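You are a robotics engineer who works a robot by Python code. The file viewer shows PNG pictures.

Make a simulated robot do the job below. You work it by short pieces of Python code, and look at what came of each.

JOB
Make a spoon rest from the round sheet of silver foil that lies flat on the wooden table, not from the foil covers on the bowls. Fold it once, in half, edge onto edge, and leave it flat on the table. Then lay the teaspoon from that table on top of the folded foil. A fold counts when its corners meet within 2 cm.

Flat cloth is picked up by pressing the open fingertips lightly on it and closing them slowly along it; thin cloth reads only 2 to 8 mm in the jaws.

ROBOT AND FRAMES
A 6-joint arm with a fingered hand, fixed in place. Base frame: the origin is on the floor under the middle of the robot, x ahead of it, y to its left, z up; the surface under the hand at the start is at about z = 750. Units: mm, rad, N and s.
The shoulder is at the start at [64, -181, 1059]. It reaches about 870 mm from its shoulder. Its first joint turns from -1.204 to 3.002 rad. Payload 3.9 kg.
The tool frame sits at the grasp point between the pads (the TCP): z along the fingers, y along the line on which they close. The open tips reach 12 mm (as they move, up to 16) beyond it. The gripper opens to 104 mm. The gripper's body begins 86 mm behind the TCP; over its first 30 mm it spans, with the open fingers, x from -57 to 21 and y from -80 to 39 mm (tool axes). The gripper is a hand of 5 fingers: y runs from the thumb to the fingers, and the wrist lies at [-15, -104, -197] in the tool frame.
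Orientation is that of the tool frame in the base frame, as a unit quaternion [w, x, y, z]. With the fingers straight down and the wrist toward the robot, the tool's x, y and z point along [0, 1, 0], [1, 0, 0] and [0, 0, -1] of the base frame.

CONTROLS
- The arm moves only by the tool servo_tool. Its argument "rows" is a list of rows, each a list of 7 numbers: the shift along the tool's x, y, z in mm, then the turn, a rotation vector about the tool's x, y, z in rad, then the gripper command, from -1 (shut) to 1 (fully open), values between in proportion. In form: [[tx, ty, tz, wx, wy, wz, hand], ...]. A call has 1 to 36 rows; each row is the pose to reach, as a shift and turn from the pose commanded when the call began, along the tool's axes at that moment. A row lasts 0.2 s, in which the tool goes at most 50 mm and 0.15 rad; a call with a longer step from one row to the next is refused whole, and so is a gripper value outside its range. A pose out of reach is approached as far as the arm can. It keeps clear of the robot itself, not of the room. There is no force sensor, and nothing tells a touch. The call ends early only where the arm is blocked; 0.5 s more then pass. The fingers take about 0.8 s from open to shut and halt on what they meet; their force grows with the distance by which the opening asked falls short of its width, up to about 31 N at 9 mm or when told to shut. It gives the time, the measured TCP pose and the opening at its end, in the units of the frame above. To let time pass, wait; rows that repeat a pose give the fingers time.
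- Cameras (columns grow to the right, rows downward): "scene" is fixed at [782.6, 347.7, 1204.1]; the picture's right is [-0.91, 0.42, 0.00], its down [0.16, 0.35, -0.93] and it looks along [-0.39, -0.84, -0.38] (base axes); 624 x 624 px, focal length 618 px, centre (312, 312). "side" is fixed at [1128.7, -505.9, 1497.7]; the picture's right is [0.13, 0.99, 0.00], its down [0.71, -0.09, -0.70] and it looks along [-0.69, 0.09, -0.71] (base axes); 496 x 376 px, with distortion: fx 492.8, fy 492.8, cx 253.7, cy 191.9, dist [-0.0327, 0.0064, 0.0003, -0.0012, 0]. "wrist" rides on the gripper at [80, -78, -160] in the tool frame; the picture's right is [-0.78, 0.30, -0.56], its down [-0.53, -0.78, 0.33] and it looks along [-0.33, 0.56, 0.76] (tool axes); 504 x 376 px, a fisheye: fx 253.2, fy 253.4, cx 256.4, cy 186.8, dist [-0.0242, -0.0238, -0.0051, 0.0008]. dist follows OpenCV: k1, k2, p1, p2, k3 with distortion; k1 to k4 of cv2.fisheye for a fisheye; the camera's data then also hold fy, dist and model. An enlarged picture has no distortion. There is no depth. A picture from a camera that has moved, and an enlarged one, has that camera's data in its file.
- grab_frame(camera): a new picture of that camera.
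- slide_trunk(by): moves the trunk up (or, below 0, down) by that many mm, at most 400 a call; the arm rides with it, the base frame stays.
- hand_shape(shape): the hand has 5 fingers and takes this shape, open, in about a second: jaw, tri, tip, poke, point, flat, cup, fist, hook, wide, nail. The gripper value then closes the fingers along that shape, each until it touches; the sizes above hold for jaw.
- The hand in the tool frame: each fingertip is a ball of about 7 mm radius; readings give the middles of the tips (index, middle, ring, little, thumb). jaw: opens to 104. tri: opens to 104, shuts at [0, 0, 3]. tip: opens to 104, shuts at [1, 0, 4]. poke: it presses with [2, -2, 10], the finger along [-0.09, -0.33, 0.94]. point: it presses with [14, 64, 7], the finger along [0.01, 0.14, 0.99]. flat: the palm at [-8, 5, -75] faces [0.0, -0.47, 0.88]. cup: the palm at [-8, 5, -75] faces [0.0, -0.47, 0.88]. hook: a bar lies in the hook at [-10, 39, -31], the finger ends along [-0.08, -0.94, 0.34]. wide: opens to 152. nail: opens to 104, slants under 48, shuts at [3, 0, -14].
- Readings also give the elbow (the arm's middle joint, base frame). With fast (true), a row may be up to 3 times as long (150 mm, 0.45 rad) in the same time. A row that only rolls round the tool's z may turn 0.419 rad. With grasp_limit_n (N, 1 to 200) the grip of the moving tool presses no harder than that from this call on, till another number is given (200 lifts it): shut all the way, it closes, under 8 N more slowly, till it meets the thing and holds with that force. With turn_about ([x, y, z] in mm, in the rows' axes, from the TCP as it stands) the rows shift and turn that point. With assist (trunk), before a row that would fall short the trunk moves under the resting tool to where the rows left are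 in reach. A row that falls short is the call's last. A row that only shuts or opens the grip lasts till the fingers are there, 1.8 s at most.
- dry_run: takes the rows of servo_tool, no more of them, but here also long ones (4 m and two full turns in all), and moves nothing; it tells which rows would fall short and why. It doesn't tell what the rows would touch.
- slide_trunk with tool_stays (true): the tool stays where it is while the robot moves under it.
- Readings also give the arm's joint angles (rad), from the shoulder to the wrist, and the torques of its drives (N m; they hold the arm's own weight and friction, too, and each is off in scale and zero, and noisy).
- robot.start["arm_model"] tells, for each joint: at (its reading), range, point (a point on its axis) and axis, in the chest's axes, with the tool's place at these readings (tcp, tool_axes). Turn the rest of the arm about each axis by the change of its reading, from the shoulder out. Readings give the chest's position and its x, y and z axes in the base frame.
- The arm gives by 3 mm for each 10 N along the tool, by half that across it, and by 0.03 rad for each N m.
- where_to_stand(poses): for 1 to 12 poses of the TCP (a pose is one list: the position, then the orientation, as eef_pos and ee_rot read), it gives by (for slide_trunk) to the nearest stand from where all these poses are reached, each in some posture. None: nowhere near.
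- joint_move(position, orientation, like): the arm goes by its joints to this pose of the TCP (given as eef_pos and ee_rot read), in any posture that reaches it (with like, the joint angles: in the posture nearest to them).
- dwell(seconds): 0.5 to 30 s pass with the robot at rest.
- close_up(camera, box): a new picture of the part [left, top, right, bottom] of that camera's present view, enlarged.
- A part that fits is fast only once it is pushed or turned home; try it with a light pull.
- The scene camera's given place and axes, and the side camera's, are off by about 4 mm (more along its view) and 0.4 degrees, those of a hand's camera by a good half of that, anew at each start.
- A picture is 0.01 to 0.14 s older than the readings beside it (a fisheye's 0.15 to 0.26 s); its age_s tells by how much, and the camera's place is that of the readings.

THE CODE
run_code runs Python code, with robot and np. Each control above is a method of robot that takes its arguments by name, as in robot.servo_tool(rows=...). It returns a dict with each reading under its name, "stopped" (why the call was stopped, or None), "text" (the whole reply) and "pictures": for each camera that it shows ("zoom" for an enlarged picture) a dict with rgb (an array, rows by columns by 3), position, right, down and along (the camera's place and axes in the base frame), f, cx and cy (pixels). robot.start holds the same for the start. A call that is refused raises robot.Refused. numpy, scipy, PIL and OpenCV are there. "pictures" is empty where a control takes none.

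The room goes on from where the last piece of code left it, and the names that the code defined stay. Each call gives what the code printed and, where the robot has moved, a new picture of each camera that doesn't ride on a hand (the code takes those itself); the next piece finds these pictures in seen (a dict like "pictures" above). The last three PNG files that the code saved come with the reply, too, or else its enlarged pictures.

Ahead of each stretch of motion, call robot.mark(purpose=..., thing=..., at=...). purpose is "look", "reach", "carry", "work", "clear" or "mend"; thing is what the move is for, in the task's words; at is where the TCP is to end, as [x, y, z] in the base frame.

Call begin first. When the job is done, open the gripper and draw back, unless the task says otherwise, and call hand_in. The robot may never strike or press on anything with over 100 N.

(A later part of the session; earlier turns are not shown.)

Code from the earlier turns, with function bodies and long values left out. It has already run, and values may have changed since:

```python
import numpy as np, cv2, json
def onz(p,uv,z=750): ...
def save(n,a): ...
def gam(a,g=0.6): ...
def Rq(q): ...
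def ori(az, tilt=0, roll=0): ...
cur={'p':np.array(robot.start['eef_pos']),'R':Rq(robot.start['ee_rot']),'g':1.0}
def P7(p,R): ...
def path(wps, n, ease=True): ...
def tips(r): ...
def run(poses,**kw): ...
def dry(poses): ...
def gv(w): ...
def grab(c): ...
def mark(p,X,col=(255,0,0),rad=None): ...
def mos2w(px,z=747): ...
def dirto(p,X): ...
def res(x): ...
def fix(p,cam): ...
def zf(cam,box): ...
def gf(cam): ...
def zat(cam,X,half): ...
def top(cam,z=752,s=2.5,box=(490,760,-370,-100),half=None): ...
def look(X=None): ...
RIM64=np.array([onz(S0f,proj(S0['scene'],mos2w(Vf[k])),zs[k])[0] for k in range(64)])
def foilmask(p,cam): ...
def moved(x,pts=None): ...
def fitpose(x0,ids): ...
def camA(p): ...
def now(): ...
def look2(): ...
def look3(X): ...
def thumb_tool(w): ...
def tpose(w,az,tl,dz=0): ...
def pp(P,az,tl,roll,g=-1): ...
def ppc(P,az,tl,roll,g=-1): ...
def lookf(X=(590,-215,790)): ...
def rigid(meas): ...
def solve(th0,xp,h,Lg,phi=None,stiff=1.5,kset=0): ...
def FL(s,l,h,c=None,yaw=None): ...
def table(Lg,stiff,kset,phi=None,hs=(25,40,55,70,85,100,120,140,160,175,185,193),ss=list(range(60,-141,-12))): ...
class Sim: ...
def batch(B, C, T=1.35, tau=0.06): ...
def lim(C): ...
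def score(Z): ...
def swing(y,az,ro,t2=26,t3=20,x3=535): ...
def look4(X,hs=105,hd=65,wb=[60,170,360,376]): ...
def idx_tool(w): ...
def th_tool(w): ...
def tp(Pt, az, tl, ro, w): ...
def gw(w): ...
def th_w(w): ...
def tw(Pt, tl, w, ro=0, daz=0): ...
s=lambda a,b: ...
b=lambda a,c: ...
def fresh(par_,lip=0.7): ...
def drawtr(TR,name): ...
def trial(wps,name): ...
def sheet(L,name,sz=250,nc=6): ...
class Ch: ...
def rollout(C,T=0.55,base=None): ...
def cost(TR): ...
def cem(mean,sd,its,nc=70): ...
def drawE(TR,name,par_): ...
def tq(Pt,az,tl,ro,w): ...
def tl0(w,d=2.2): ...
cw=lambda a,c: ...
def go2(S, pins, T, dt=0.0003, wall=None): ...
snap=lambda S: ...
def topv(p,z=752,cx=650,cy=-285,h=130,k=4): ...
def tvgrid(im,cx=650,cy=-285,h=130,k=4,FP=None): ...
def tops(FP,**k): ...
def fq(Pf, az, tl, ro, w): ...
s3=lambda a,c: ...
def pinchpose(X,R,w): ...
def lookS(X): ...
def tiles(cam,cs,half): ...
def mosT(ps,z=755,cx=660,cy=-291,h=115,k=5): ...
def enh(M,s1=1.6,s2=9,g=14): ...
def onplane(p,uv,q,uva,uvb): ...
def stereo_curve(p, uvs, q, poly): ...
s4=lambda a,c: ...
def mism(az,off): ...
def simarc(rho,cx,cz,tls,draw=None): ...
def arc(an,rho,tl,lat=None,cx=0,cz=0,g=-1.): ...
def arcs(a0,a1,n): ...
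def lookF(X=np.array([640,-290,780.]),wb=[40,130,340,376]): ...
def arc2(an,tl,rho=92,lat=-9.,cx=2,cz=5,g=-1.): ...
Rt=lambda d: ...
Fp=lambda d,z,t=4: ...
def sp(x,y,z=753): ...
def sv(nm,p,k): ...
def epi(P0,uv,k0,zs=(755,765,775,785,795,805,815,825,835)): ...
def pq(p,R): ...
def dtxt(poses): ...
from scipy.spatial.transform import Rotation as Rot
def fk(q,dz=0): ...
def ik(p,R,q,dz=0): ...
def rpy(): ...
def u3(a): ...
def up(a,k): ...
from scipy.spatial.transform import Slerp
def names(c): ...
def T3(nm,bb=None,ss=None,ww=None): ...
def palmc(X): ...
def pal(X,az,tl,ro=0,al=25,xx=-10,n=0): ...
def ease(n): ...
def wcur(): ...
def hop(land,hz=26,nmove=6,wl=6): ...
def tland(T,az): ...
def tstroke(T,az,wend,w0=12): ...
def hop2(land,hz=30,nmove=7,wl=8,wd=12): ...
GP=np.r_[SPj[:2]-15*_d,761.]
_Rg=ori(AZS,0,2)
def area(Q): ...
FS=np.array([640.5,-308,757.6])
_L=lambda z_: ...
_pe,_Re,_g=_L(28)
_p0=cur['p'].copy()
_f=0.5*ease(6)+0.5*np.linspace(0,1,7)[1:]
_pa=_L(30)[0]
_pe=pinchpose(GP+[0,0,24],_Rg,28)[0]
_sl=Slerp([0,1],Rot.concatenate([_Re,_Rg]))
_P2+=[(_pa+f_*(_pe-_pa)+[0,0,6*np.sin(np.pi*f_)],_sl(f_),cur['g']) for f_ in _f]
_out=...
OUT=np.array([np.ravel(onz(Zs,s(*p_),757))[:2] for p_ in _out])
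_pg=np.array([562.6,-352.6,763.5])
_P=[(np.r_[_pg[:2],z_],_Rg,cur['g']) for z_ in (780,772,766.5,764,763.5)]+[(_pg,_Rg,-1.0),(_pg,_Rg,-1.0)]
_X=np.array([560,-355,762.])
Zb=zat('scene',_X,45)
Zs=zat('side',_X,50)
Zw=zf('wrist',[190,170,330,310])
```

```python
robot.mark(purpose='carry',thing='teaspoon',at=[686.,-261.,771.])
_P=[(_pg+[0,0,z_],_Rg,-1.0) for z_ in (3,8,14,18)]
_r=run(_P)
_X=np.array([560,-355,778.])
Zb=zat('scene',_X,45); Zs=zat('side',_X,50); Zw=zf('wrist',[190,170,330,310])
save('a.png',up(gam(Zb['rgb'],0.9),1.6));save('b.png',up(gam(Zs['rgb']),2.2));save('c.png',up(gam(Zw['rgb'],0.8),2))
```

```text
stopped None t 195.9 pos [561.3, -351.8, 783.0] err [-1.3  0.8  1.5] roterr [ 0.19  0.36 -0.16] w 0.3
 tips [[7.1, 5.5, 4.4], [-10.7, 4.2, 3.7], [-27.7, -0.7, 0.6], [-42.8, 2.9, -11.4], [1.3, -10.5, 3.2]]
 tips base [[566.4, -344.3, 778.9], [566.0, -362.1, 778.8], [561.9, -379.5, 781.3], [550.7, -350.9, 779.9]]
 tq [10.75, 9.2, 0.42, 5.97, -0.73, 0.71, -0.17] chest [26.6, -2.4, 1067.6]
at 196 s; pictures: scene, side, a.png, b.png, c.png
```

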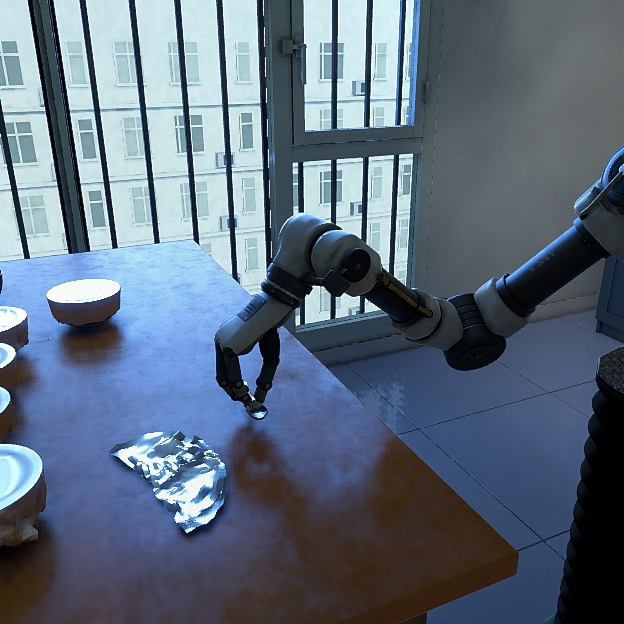

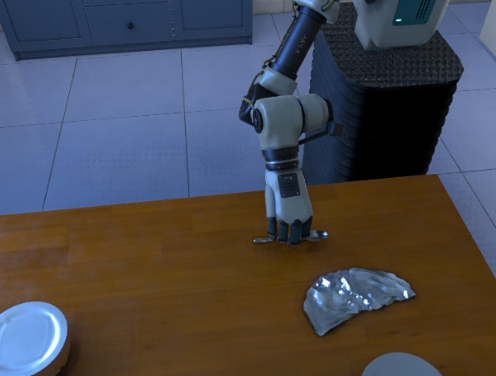

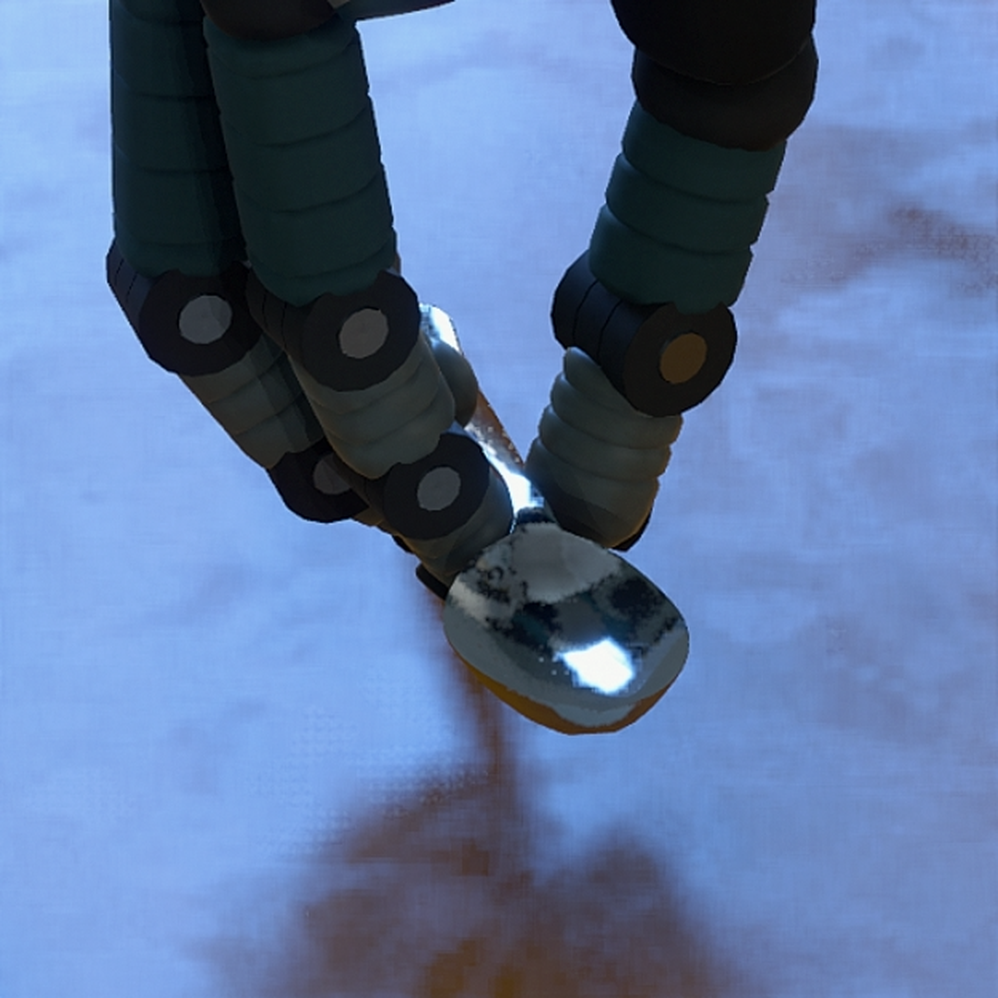

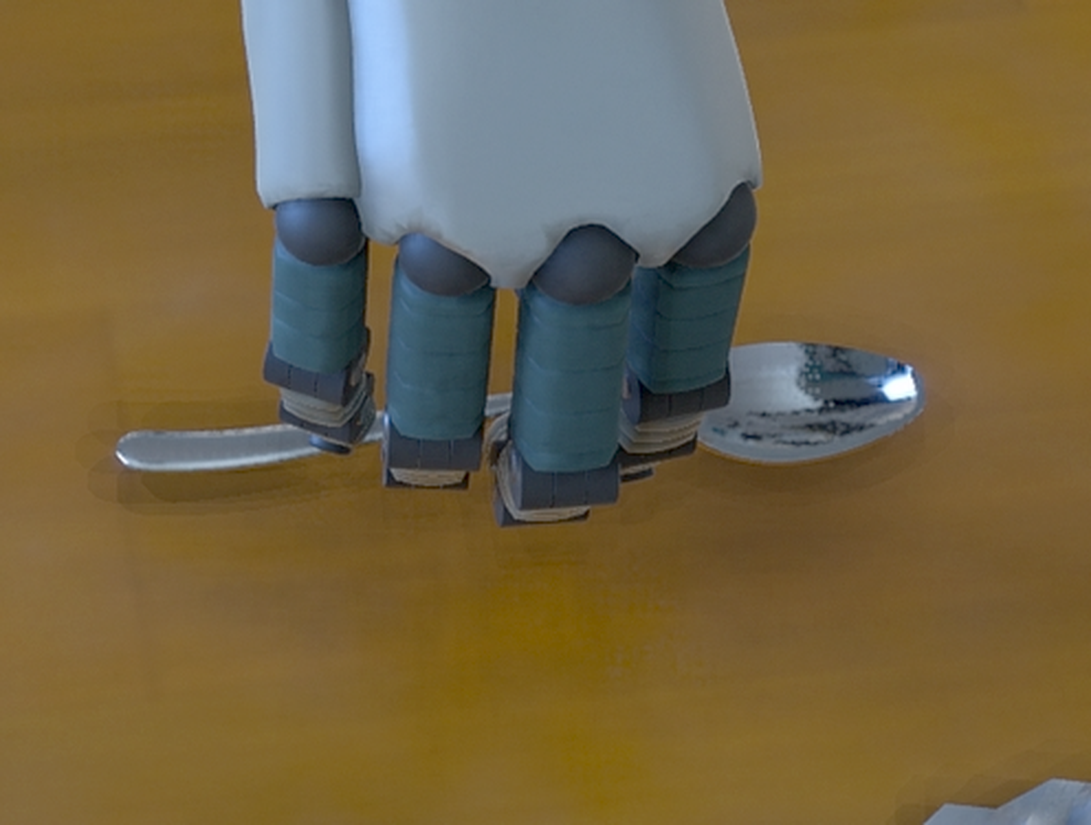

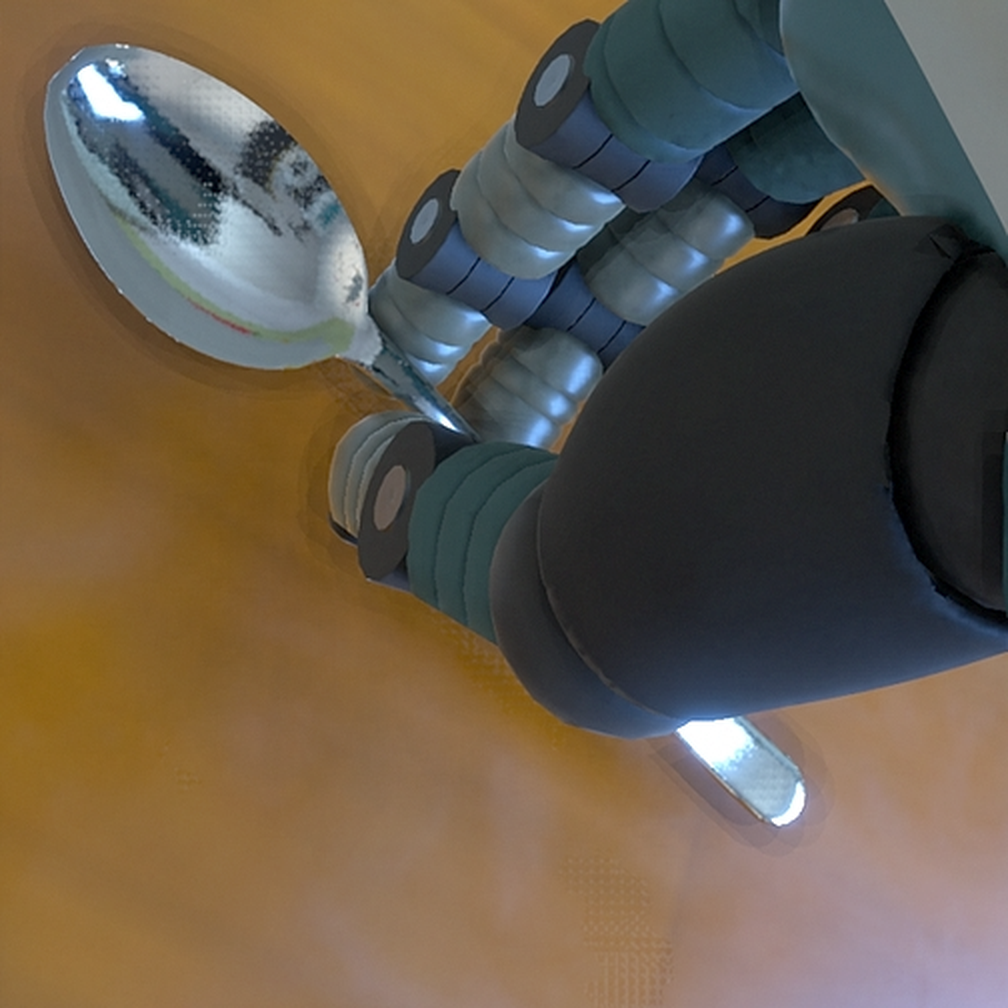

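```python
_tip=T3('tip',(595,699),(926,398),(72,55)); _end=T3('end',(432,304),(115,453),(795,820)); _jn=T3('junction',(533,522),None,(356,340))
_pm=np.array(_r['eef_pos']); _Rm=Rq(_r['ee_rot'])
_v=_tip-_end; print('az',np.degrees(np.arctan2(_v[1],_v[0])),'pitch',np.degrees(np.arcsin(_v[2]/np.linalg.norm(_v))),'len',np.linalg.norm(_v),'rest pitch',np.degrees(np.arcsin(6.5/139)))
tipT=_Rm.inv().apply(_tip-_pm); endT=_Rm.inv().apply(_end-_pm); print(tipT.round(1),endT.round(1))
for az_,ro_ in [(22,2),(22,-1),(22,-3)]:
    R_=ori(az_,0,ro_); a_=R_.apply(tipT); e_=R_.apply(endT); v_=a_-e_
    print(az_,ro_,a_.round(1),e_.round(1),np.degrees(np.arctan2(v_[1],v_[0])).round(1),np.degrees(np.arcsin(v_[2]/np.linalg.norm(v_))).round(1),[R_.apply(t_)[2].round(1) for t_ in np.array(_r['fingertips'])])
```

```text
tip [ 570. -293.  787.] [0.9 1.1 0.9]
end [ 546. -429.  765.] [1.  1.7 0.7]
junction [ 561. -338.  784.] [1. 1.]
az 79.71555773308302 pitch 8.90325736463971 len 139.9366920763816 rest pitch 2.680276492443939
[58.7 11.8 -1.6] [-76.8 -19.1  14.6]
22 2 [-11.   58.8   3.6] [ 10.9 -77.9 -17.3] 99.1 8.6 [np.float64(-4.1), np.float64(-4.1), np.float64(-1.6), np.float64(9.9), np.float64(-3.2)]
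22 -1 [-11.   58.9   0.5] [ 11.2 -78.6 -13.3] 99.2 5.7 [np.float64(-4.5), np.float64(-3.5), np.float64(-0.1), np.float64(12.1), np.float64(-3.2)]
22 -3 [-11.   58.8  -1.5] [ 11.3 -79.  -10.6] 99.2 3.7 [np.float64(-4.8), np.float64(-3.1), np.float64(0.9), np.float64(13.6), np.float64(-3.3)]
at 196 s; pictures: none, as the robot has not moved
```

```python
PL=np.array([689.5,-260,767.3]); RL=ori(25,0,-2)
_p0=cur['p'].copy(); _sl=Slerp([0,1],Rot.concatenate([cur['R'],RL]))
_f=0.75*ease(12)+0.25*np.linspace(0,1,13)[1:]
_zz=[787,793,797,799,800,800,799,797,794,790,785,780]
_P=[(np.r_[_p0[:2]+f_*(PL[:2]-_p0[:2]),z_],_sl(f_),-1.0) for f_,z_ in zip(_f,_zz)]+[(PL+[0,0,9],RL,-1.0)]
if dry(_P):
    robot.mark(purpose='carry',thing='teaspoon',at=[float(x) for x in PL.round(0)])
    _r=run(_P)
    Zb,Zs,Zw=lookF([685,-265,765],wb=[140,140,370,370])
```

```text
every row is in reach
stopped None t 199.0 pos [687.3, -258.7, 777.9] err [-2.2  1.3  1.6] roterr [-0.12 -0.1  -0.  ] w 1.1
 tips [[7.1, 5.5, 4.4], [-10.7, 4.2, 3.7], [-27.7, -0.7, 0.6], [-42.8, 2.9, -11.4], [0.0, -9.6, 3.5]]
 tips base [[689.4, -250.1, 773.3], [695.7, -266.7, 774.6], [698.4, -284.1, 778.3], [678.7, -262.9, 774.4]]
 tq [16.17, 4.21, 0.62, 7.14, -0.43, 0.73, -0.21] chest [29.2, -3.4, 1067.4]
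at 199 s; pictures: scene, side, a.png, b.png, c.png
```

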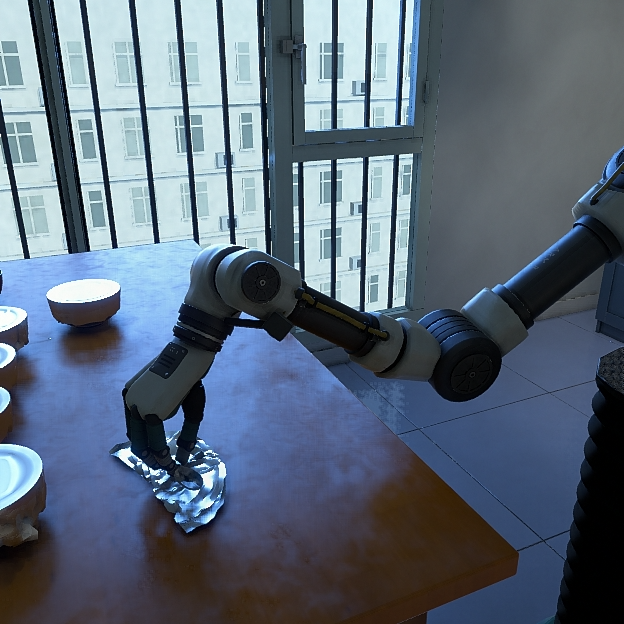

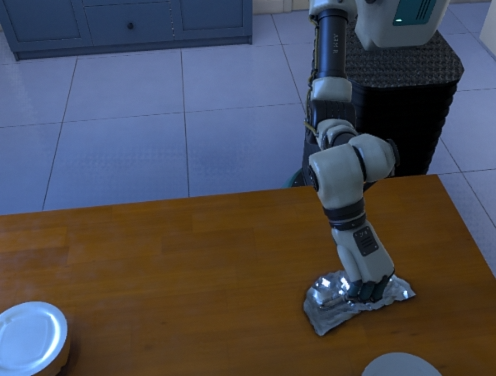

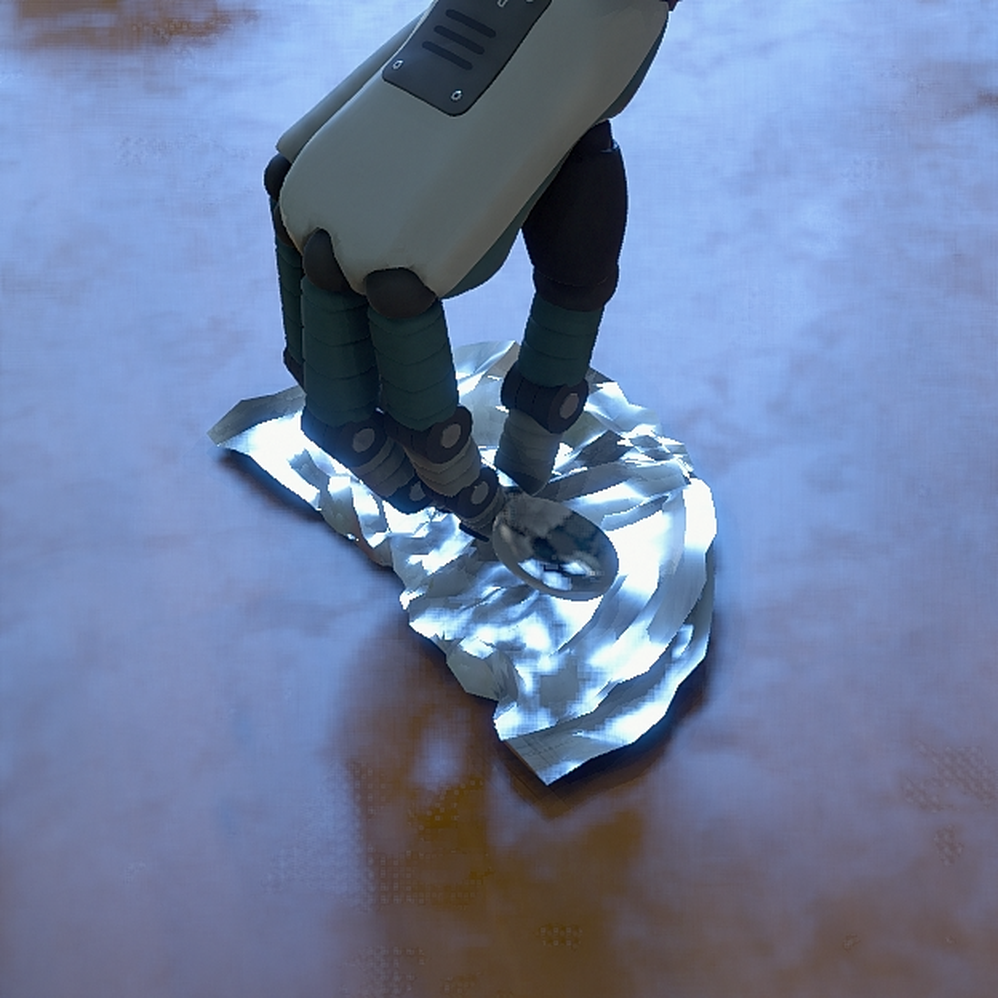

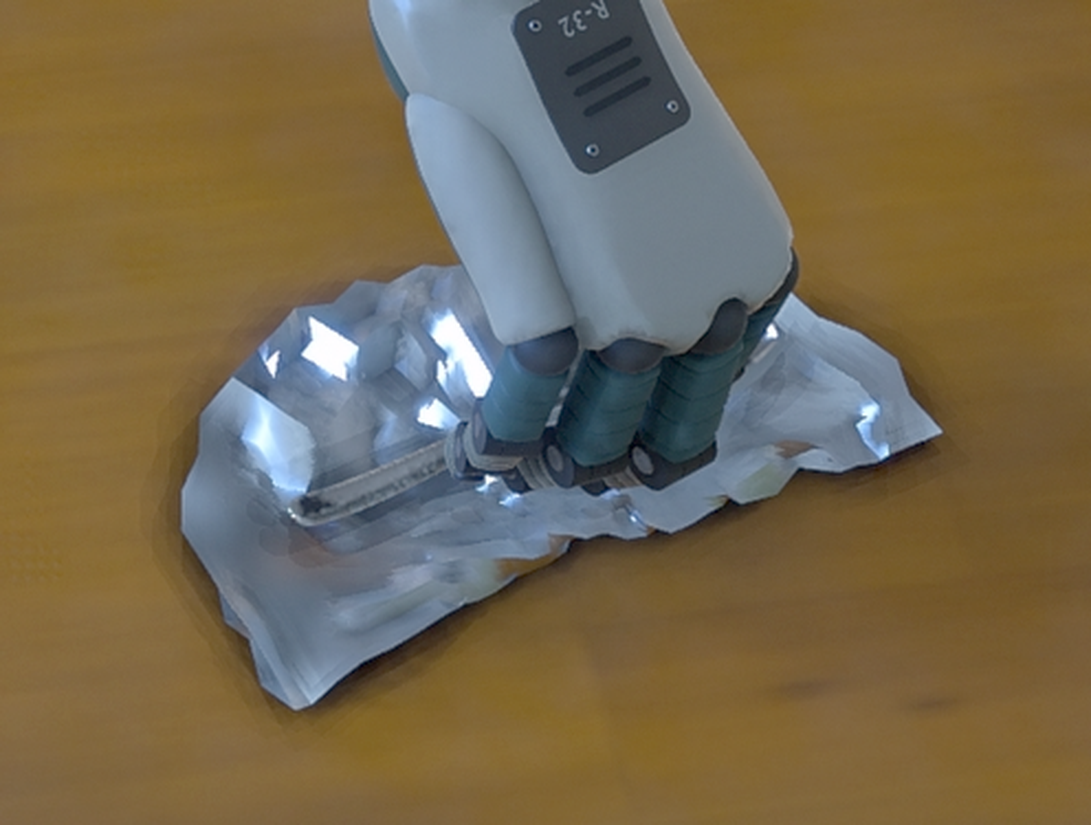

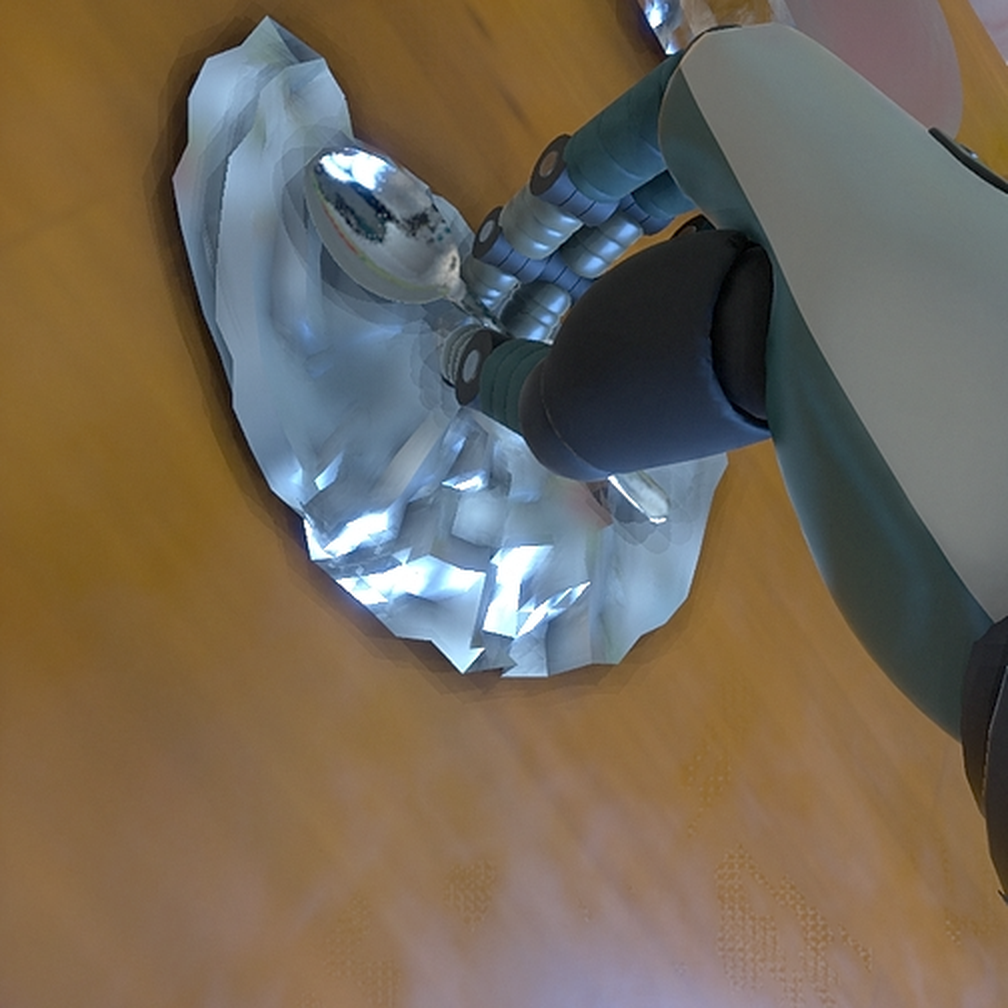

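```python
PL=np.array([688.5,-260,765.6])
_P=[(PL+[0,0,z_],RL,-1.0) for z_ in (6.5,3,1,0,0)]
_sh=RL.apply([-1.5,-2,0]); _sh[2]=0
_P2=[(PL+_sh*f_,RL,gw(w_)) for f_,w_ in ((.3,5),(.7,10),(1,15),(1,15))]
_r=run(_P)
robot.mark(purpose='clear',thing='teaspoon',at=[600.,-300.,870.])
_r=run(_P2)
_X=np.array([685,-262,765.])
Zb=zat('scene',_X,55); Zs=zat('side',_X,70); Zw=zf('wrist',[180,160,340,320])
save('a.png',up(gam(Zb['rgb'],0.8),1.6));save('b.png',up(gam(Zs['rgb']),2.2));save('c.png',up(gam(Zw['rgb'],0.8),2))
```

```text
stopped None t 200.2 pos [686.0, -259.9, 766.4] err [-2.5  0.1  0.8] roterr [-0.12 -0.1  -0.  ] w 1.0
 tips [[7.1, 5.5, 4.4], [-11.0, 5.9, 4.4], [-27.7, -0.7, 0.6], [-42.8, 2.9, -11.4], [0.0, -9.6, 3.5]]
 tips base [[688.1, -251.3, 761.8], [696.1, -267.5, 762.4], [697.1, -285.3, 766.8], [677.4, -264.1, 762.9]]
 tq [16.42, 3.73, 0.38, 7.63, -0.46, 0.69, -0.22] chest [29.2, -3.4, 1067.4]
stopped None t 201.4 pos [684.5, -262.5, 767.2] err [-2.82 -0.3   1.6 ] roterr [-0.12 -0.1  -0.  ] w 16.4
 tips [[6.0, 15.5, 4.9], [-10.5, 15.1, 4.1], [-28.6, 15.4, 1.3], [-41.6, 17.1, -12.1], [-0.4, -15.9, 2.7]]
 tips base [[696.1, -250.7, 762.1], [702.7, -265.8, 763.5], [710.6, -281.9, 767.0], [670.3, -269.7, 764.5]]
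 tq [16.57, 3.68, 0.31, 7.15, -0.54, 0.62, -0.19] chest [29.2, -3.4, 1067.4]
at 201 s; pictures: scene, side, a.png, b.png, c.png
```

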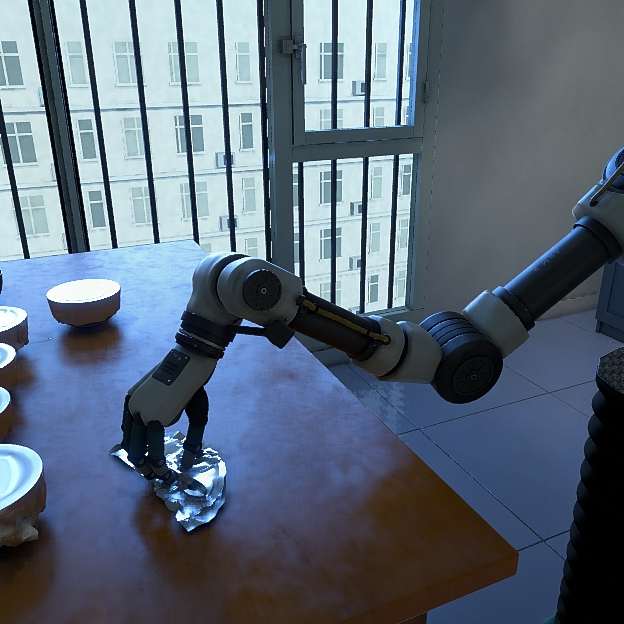

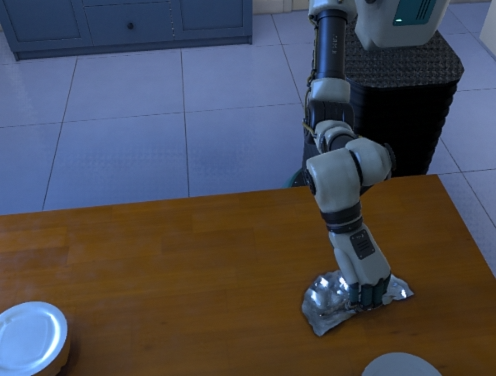

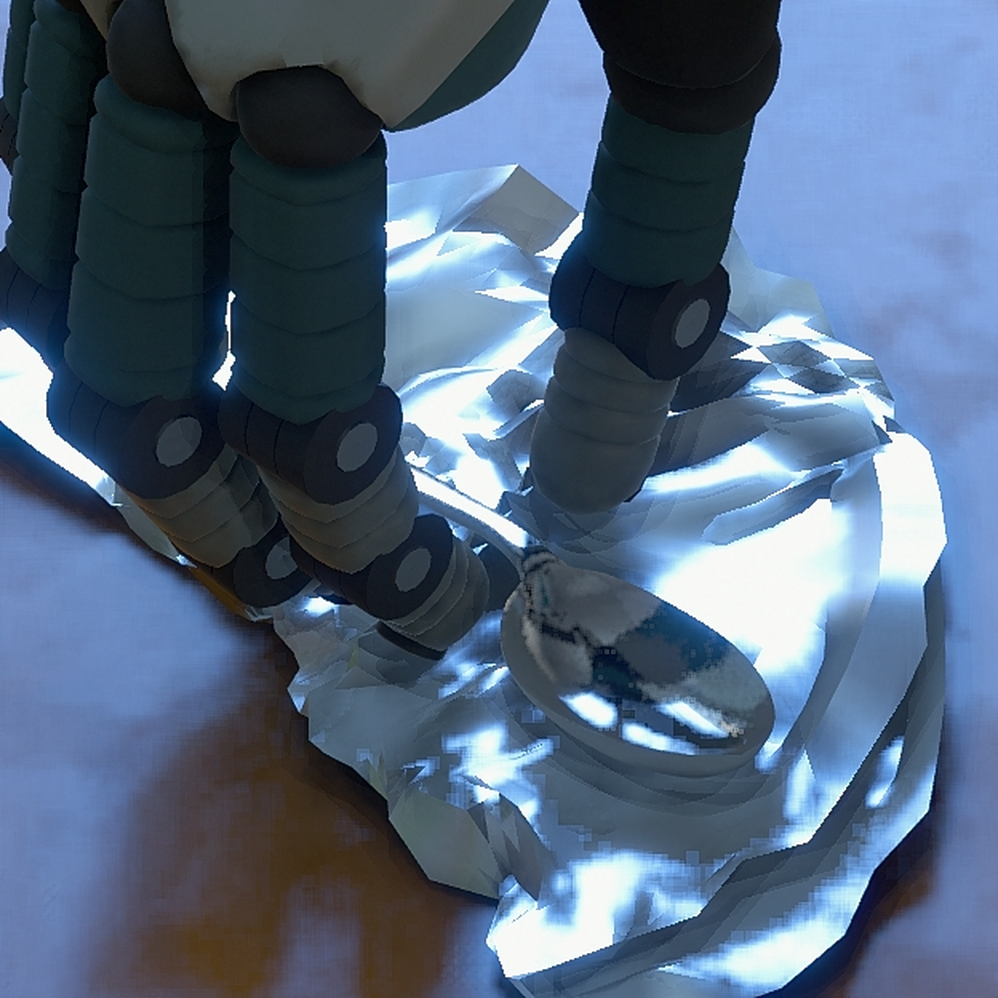

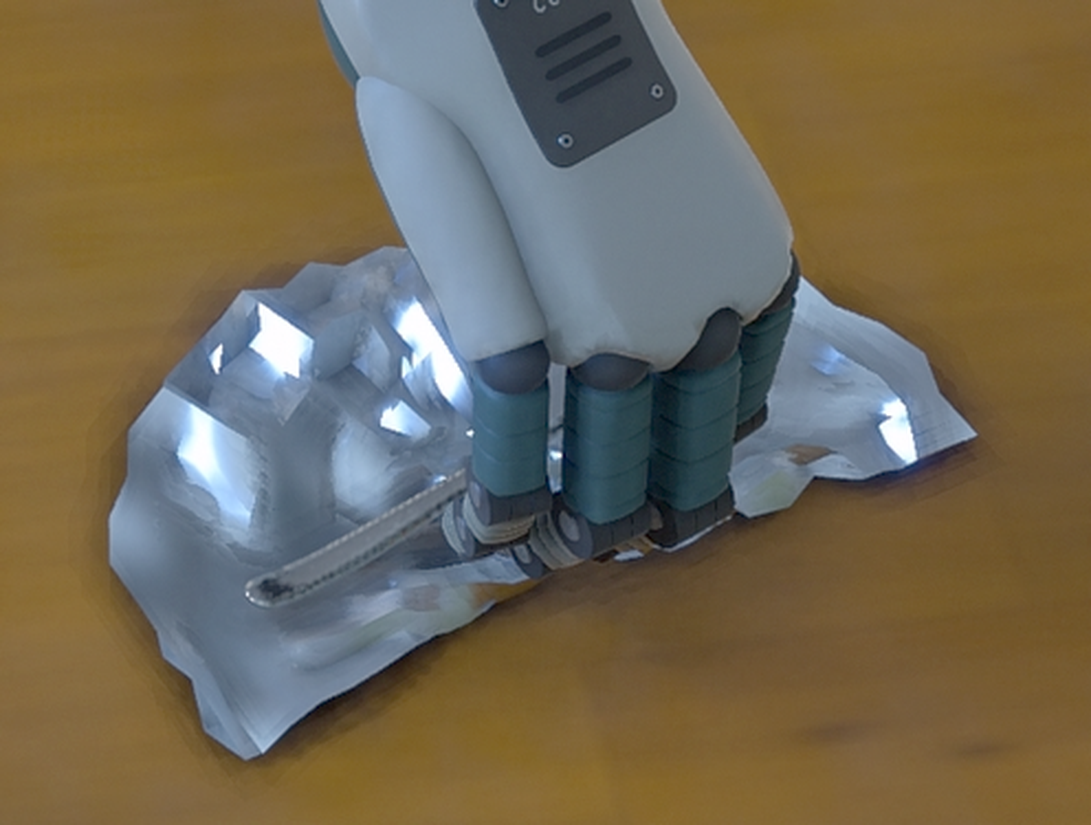

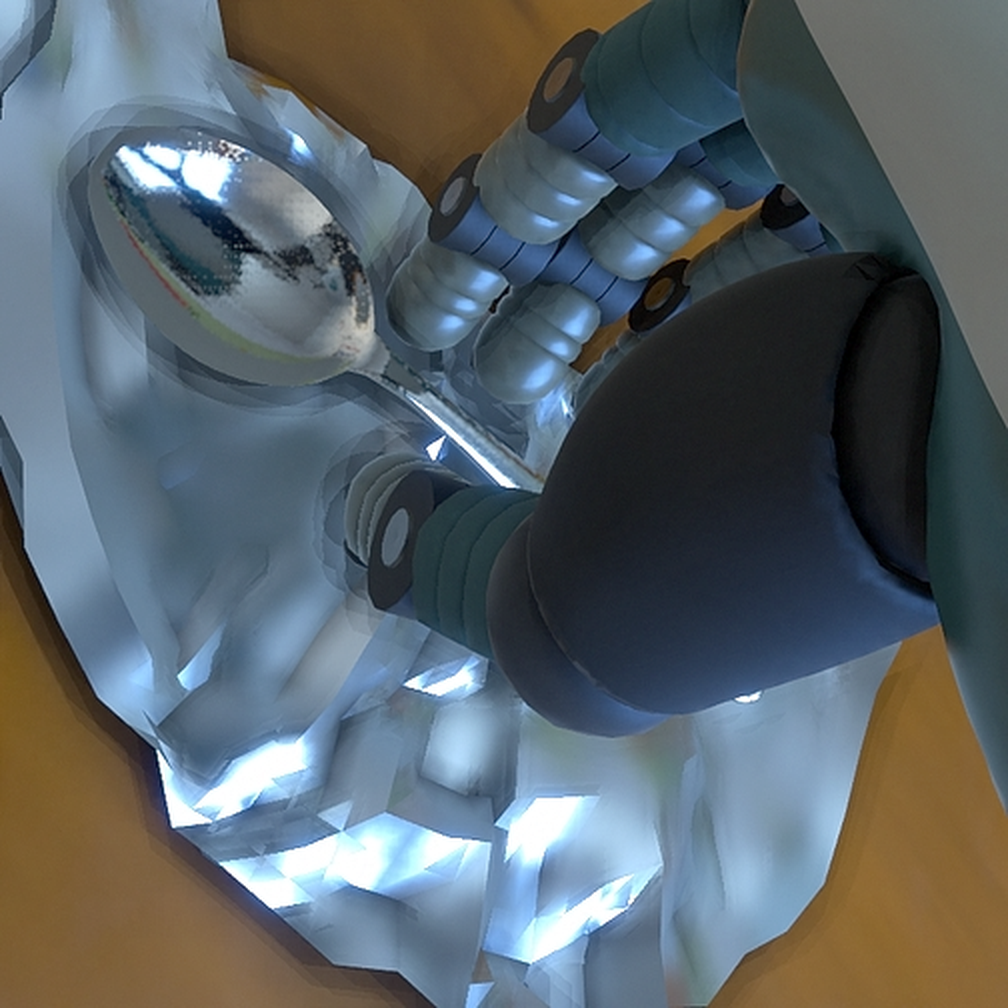

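```python
_p0,_R0=cur['p'].copy(),cur['R']
_pe=np.array([530,-335,885.]); _sl=Slerp([0,1],Rot.concatenate([_R0,ori(12,5,0)]))
_P=[(_p0+[0,0,z_],_R0,gw(w_)) for z_,w_ in ((4,15),(12,19),(24,24))]
_f=0.7*ease(8)+0.3*np.linspace(0,1,9)[1:]
_zz=np.interp(_f,[0,.08,.3,.6,1],[_p0[2]+28,_p0[2]+45,845,870,885])
_P+=[(np.r_[_p0[:2]+f_*(_pe[:2]-_p0[:2]),z_],_sl(f_),gw(w_)) for f_,z_,w_ in zip(_f,_zz,np.linspace(40,152,8))]
if dry(_P):
    robot.mark(purpose='clear',thing='teaspoon',at=[float(x) for x in _pe])
    _r=run(_P,grasp_limit_n=200)
    Zw=zf('wrist',[170,70,310,210])
    Zb=zat('scene',np.array([688,-262,758.]),68); Zs=zat('side',np.array([680,-265,758.]),78)
    save('a.png',up(gam(Zb['rgb'],1.0),1.6));save('b.png',up(gam(Zs['rgb']),2.2));save('c.png',up(gam(Zw['rgb'],0.8),2))
```

```text
every row is in reach
stopped None t 204.3 pos [528.6, -334.1, 884.3] err [-1.4  0.9 -0.7] roterr [-0.15  0.2  -0.26] w 151.7
 tips [[5.3, 81.8, -13.7], [-11.1, 82.4, -12.9], [-27.6, 84.3, -16.9], [-45.4, 76.6, -34.4], [0.4, -83.3, -15.0]]
 tips base [[605.9, -311.9, 905.3], [610.0, -327.8, 904.5], [615.0, -343.6, 908.6], [446.1, -351.7, 891.8]]
 tq [9.44, 10.77, 0.57, 3.7, -0.79, 0.8, -0.2] chest [27.0, -2.9, 1066.7]
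at 204 s; pictures: scene, side, a.png, b.png, c.png
```

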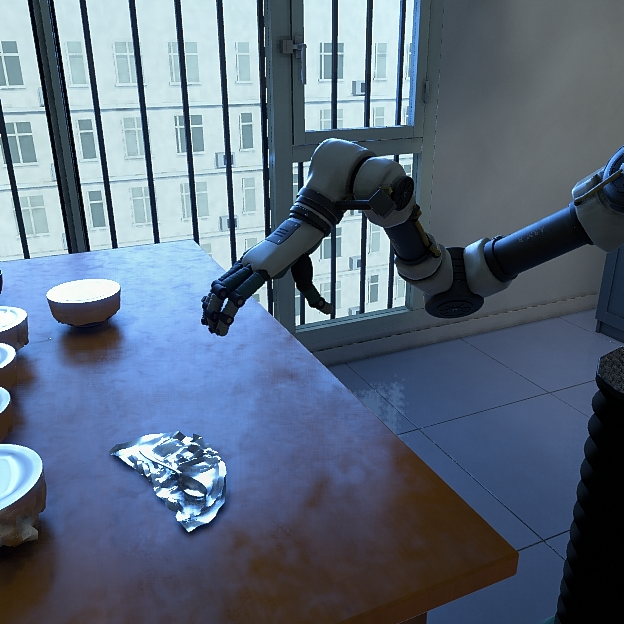

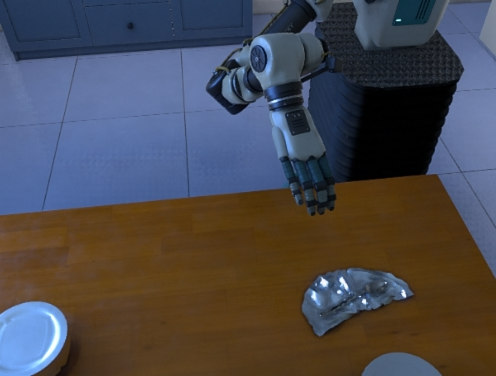

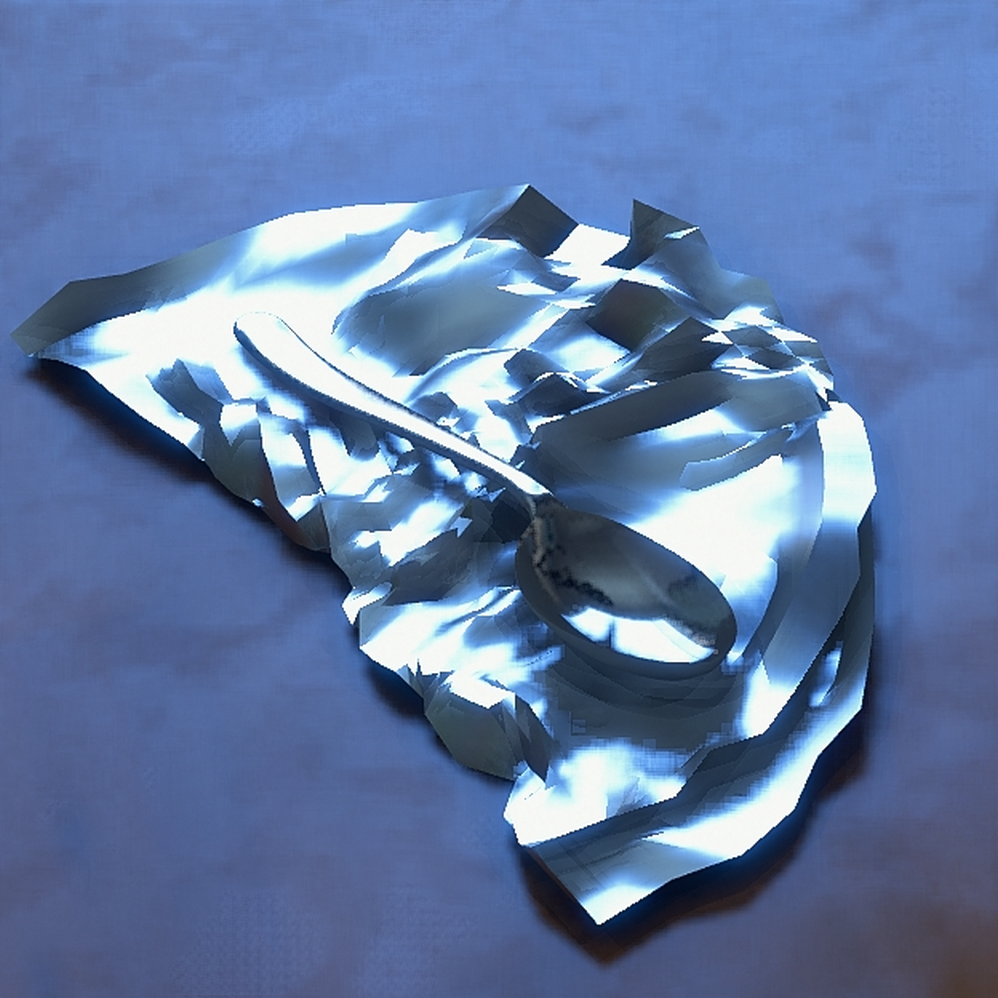

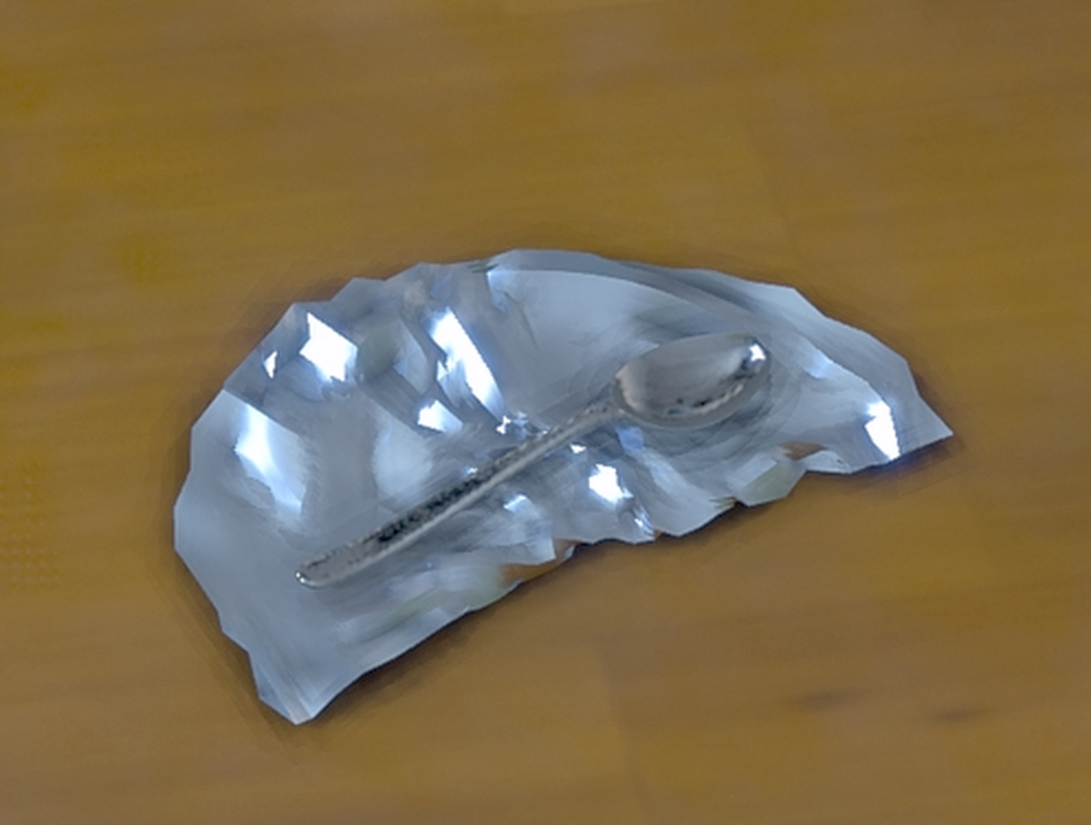

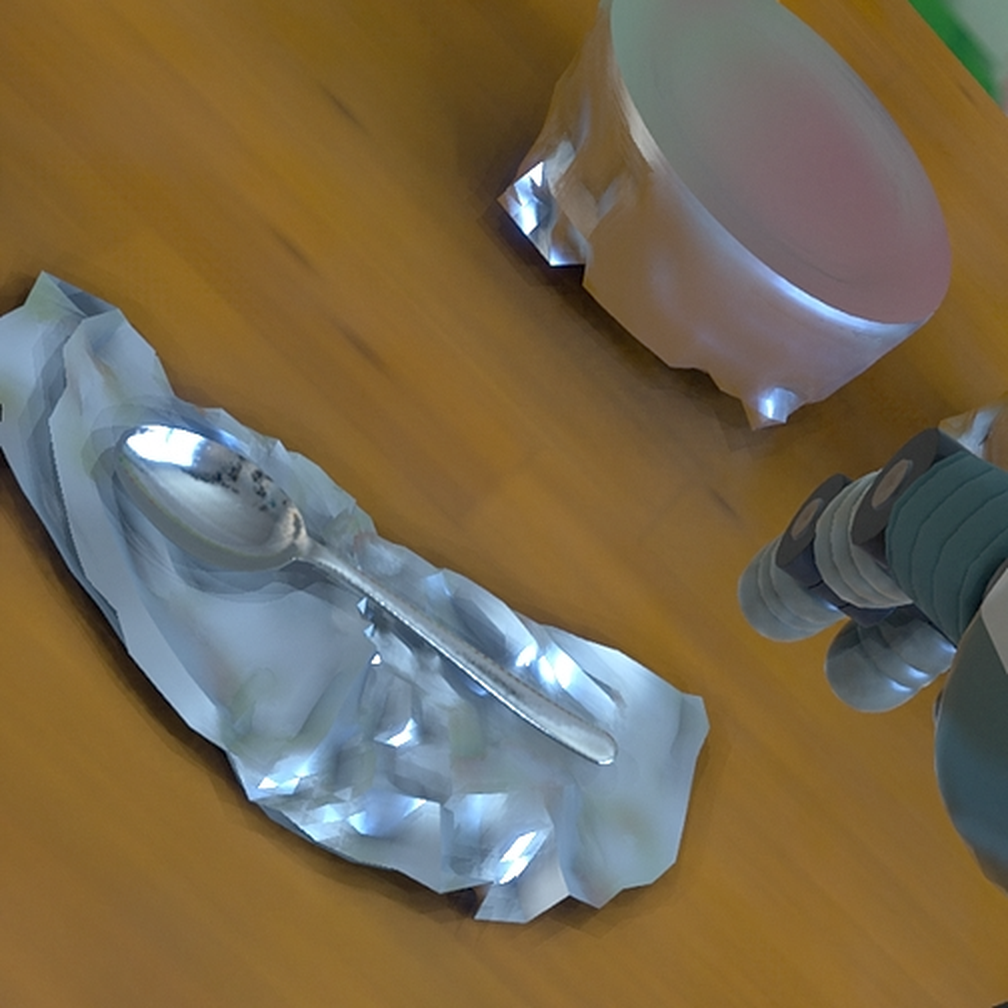

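```python
T3('spoon tip',(718,655),(768,352),(130,432)); T3('spoon end',(243,316),(296,578),(611,761))
T3('r bump',(528,184),(224,389),(570,895)); T3('hem',(634,199),None,(497,880)); T3('hem2',(698,227),(294,302),(440,893))
T3('r end',(10,335),(298,723),(700,698))
_a=T3('left low',(598,925),(953,433),(43,271)); _c=T3('left crease end',(521,846),(897,458),(117,309)); _t=T3('left top',(675,797),(855,378),(63,350))
_l=T3('low1',(745,855),(905,357)); print('corner gap',np.linalg.norm(_a-_c).round(1),'rim gap',np.linalg.norm(_l-_t).round(1))
_n1=robot.grab_frame(camera='scene')['pictures']['scene']['rgb']; _n2=robot.grab_frame(camera='side')['pictures']['side']['rgb']
_s1=robot.start['pictures']['scene']['rgb']; _s2=robot.start['pictures']['side']['rgb']
save('a.png',np.hstack([_s1,_n1])); save('b.png',np.hstack([_s2,_n2]))
```

```text
spoon tip [ 671. -206.  763.] [2.9 1.4 2.1]
spoon end [ 715. -338.  754.] [1.  0.5 0.8]
r bump [ 664. -346.  762.] [0.3 0.2 0.4]
hem [ 649. -329.  765.] [0.8 0.8]
hem2 [ 640. -322.  761.] [0.3 0.1 0.4]
r end [ 753. -346.  756.] [0.  0.1 0.1]
left low [ 697. -165.  755.] [0.4 0.2 0.5]
left crease end [ 703. -182.  758.] [0.4 0.3 0.6]
left top [ 680. -184.  758.] [0.9 1.3 1. ]
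low1 [ 674. -169.  756.] [0.2 0.2]
corner gap 18.2 rim gap 16.2
at 204 s; pictures: a.png, b.png
```

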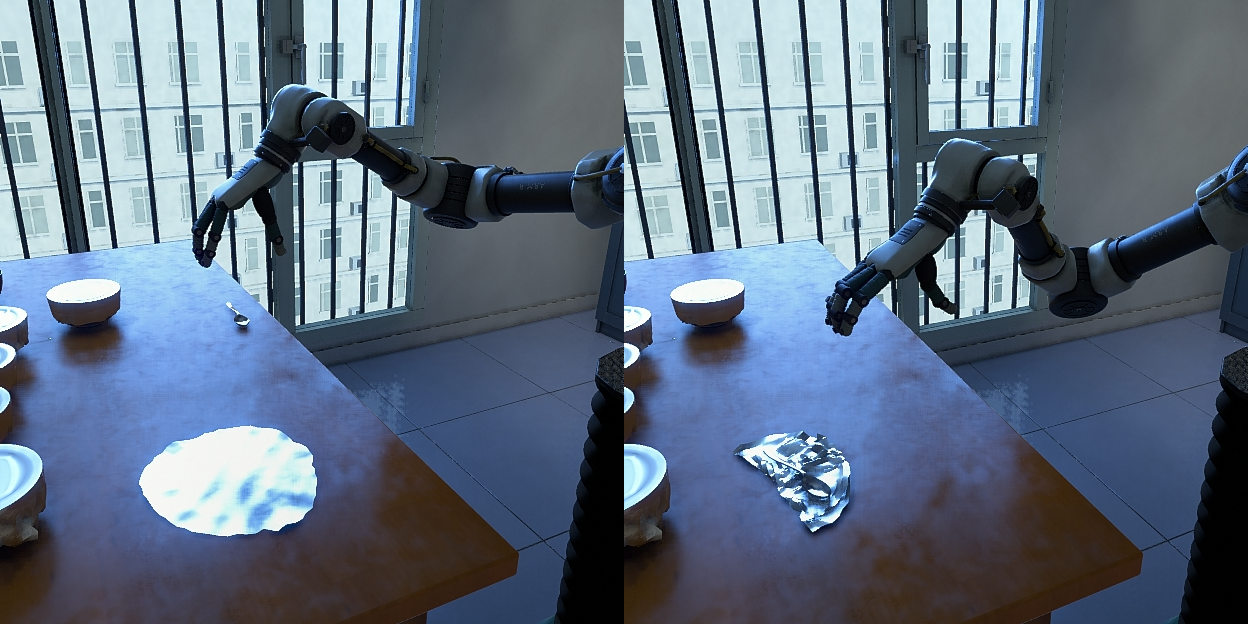

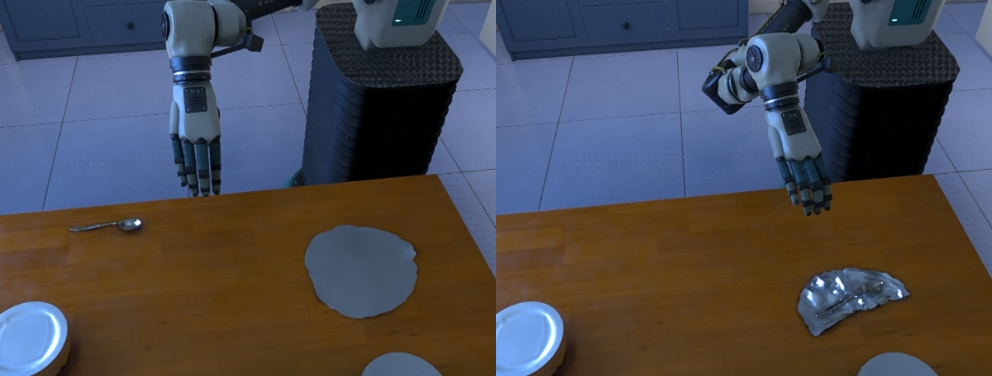

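Request:
hand_in()

```text
Handed in.
```

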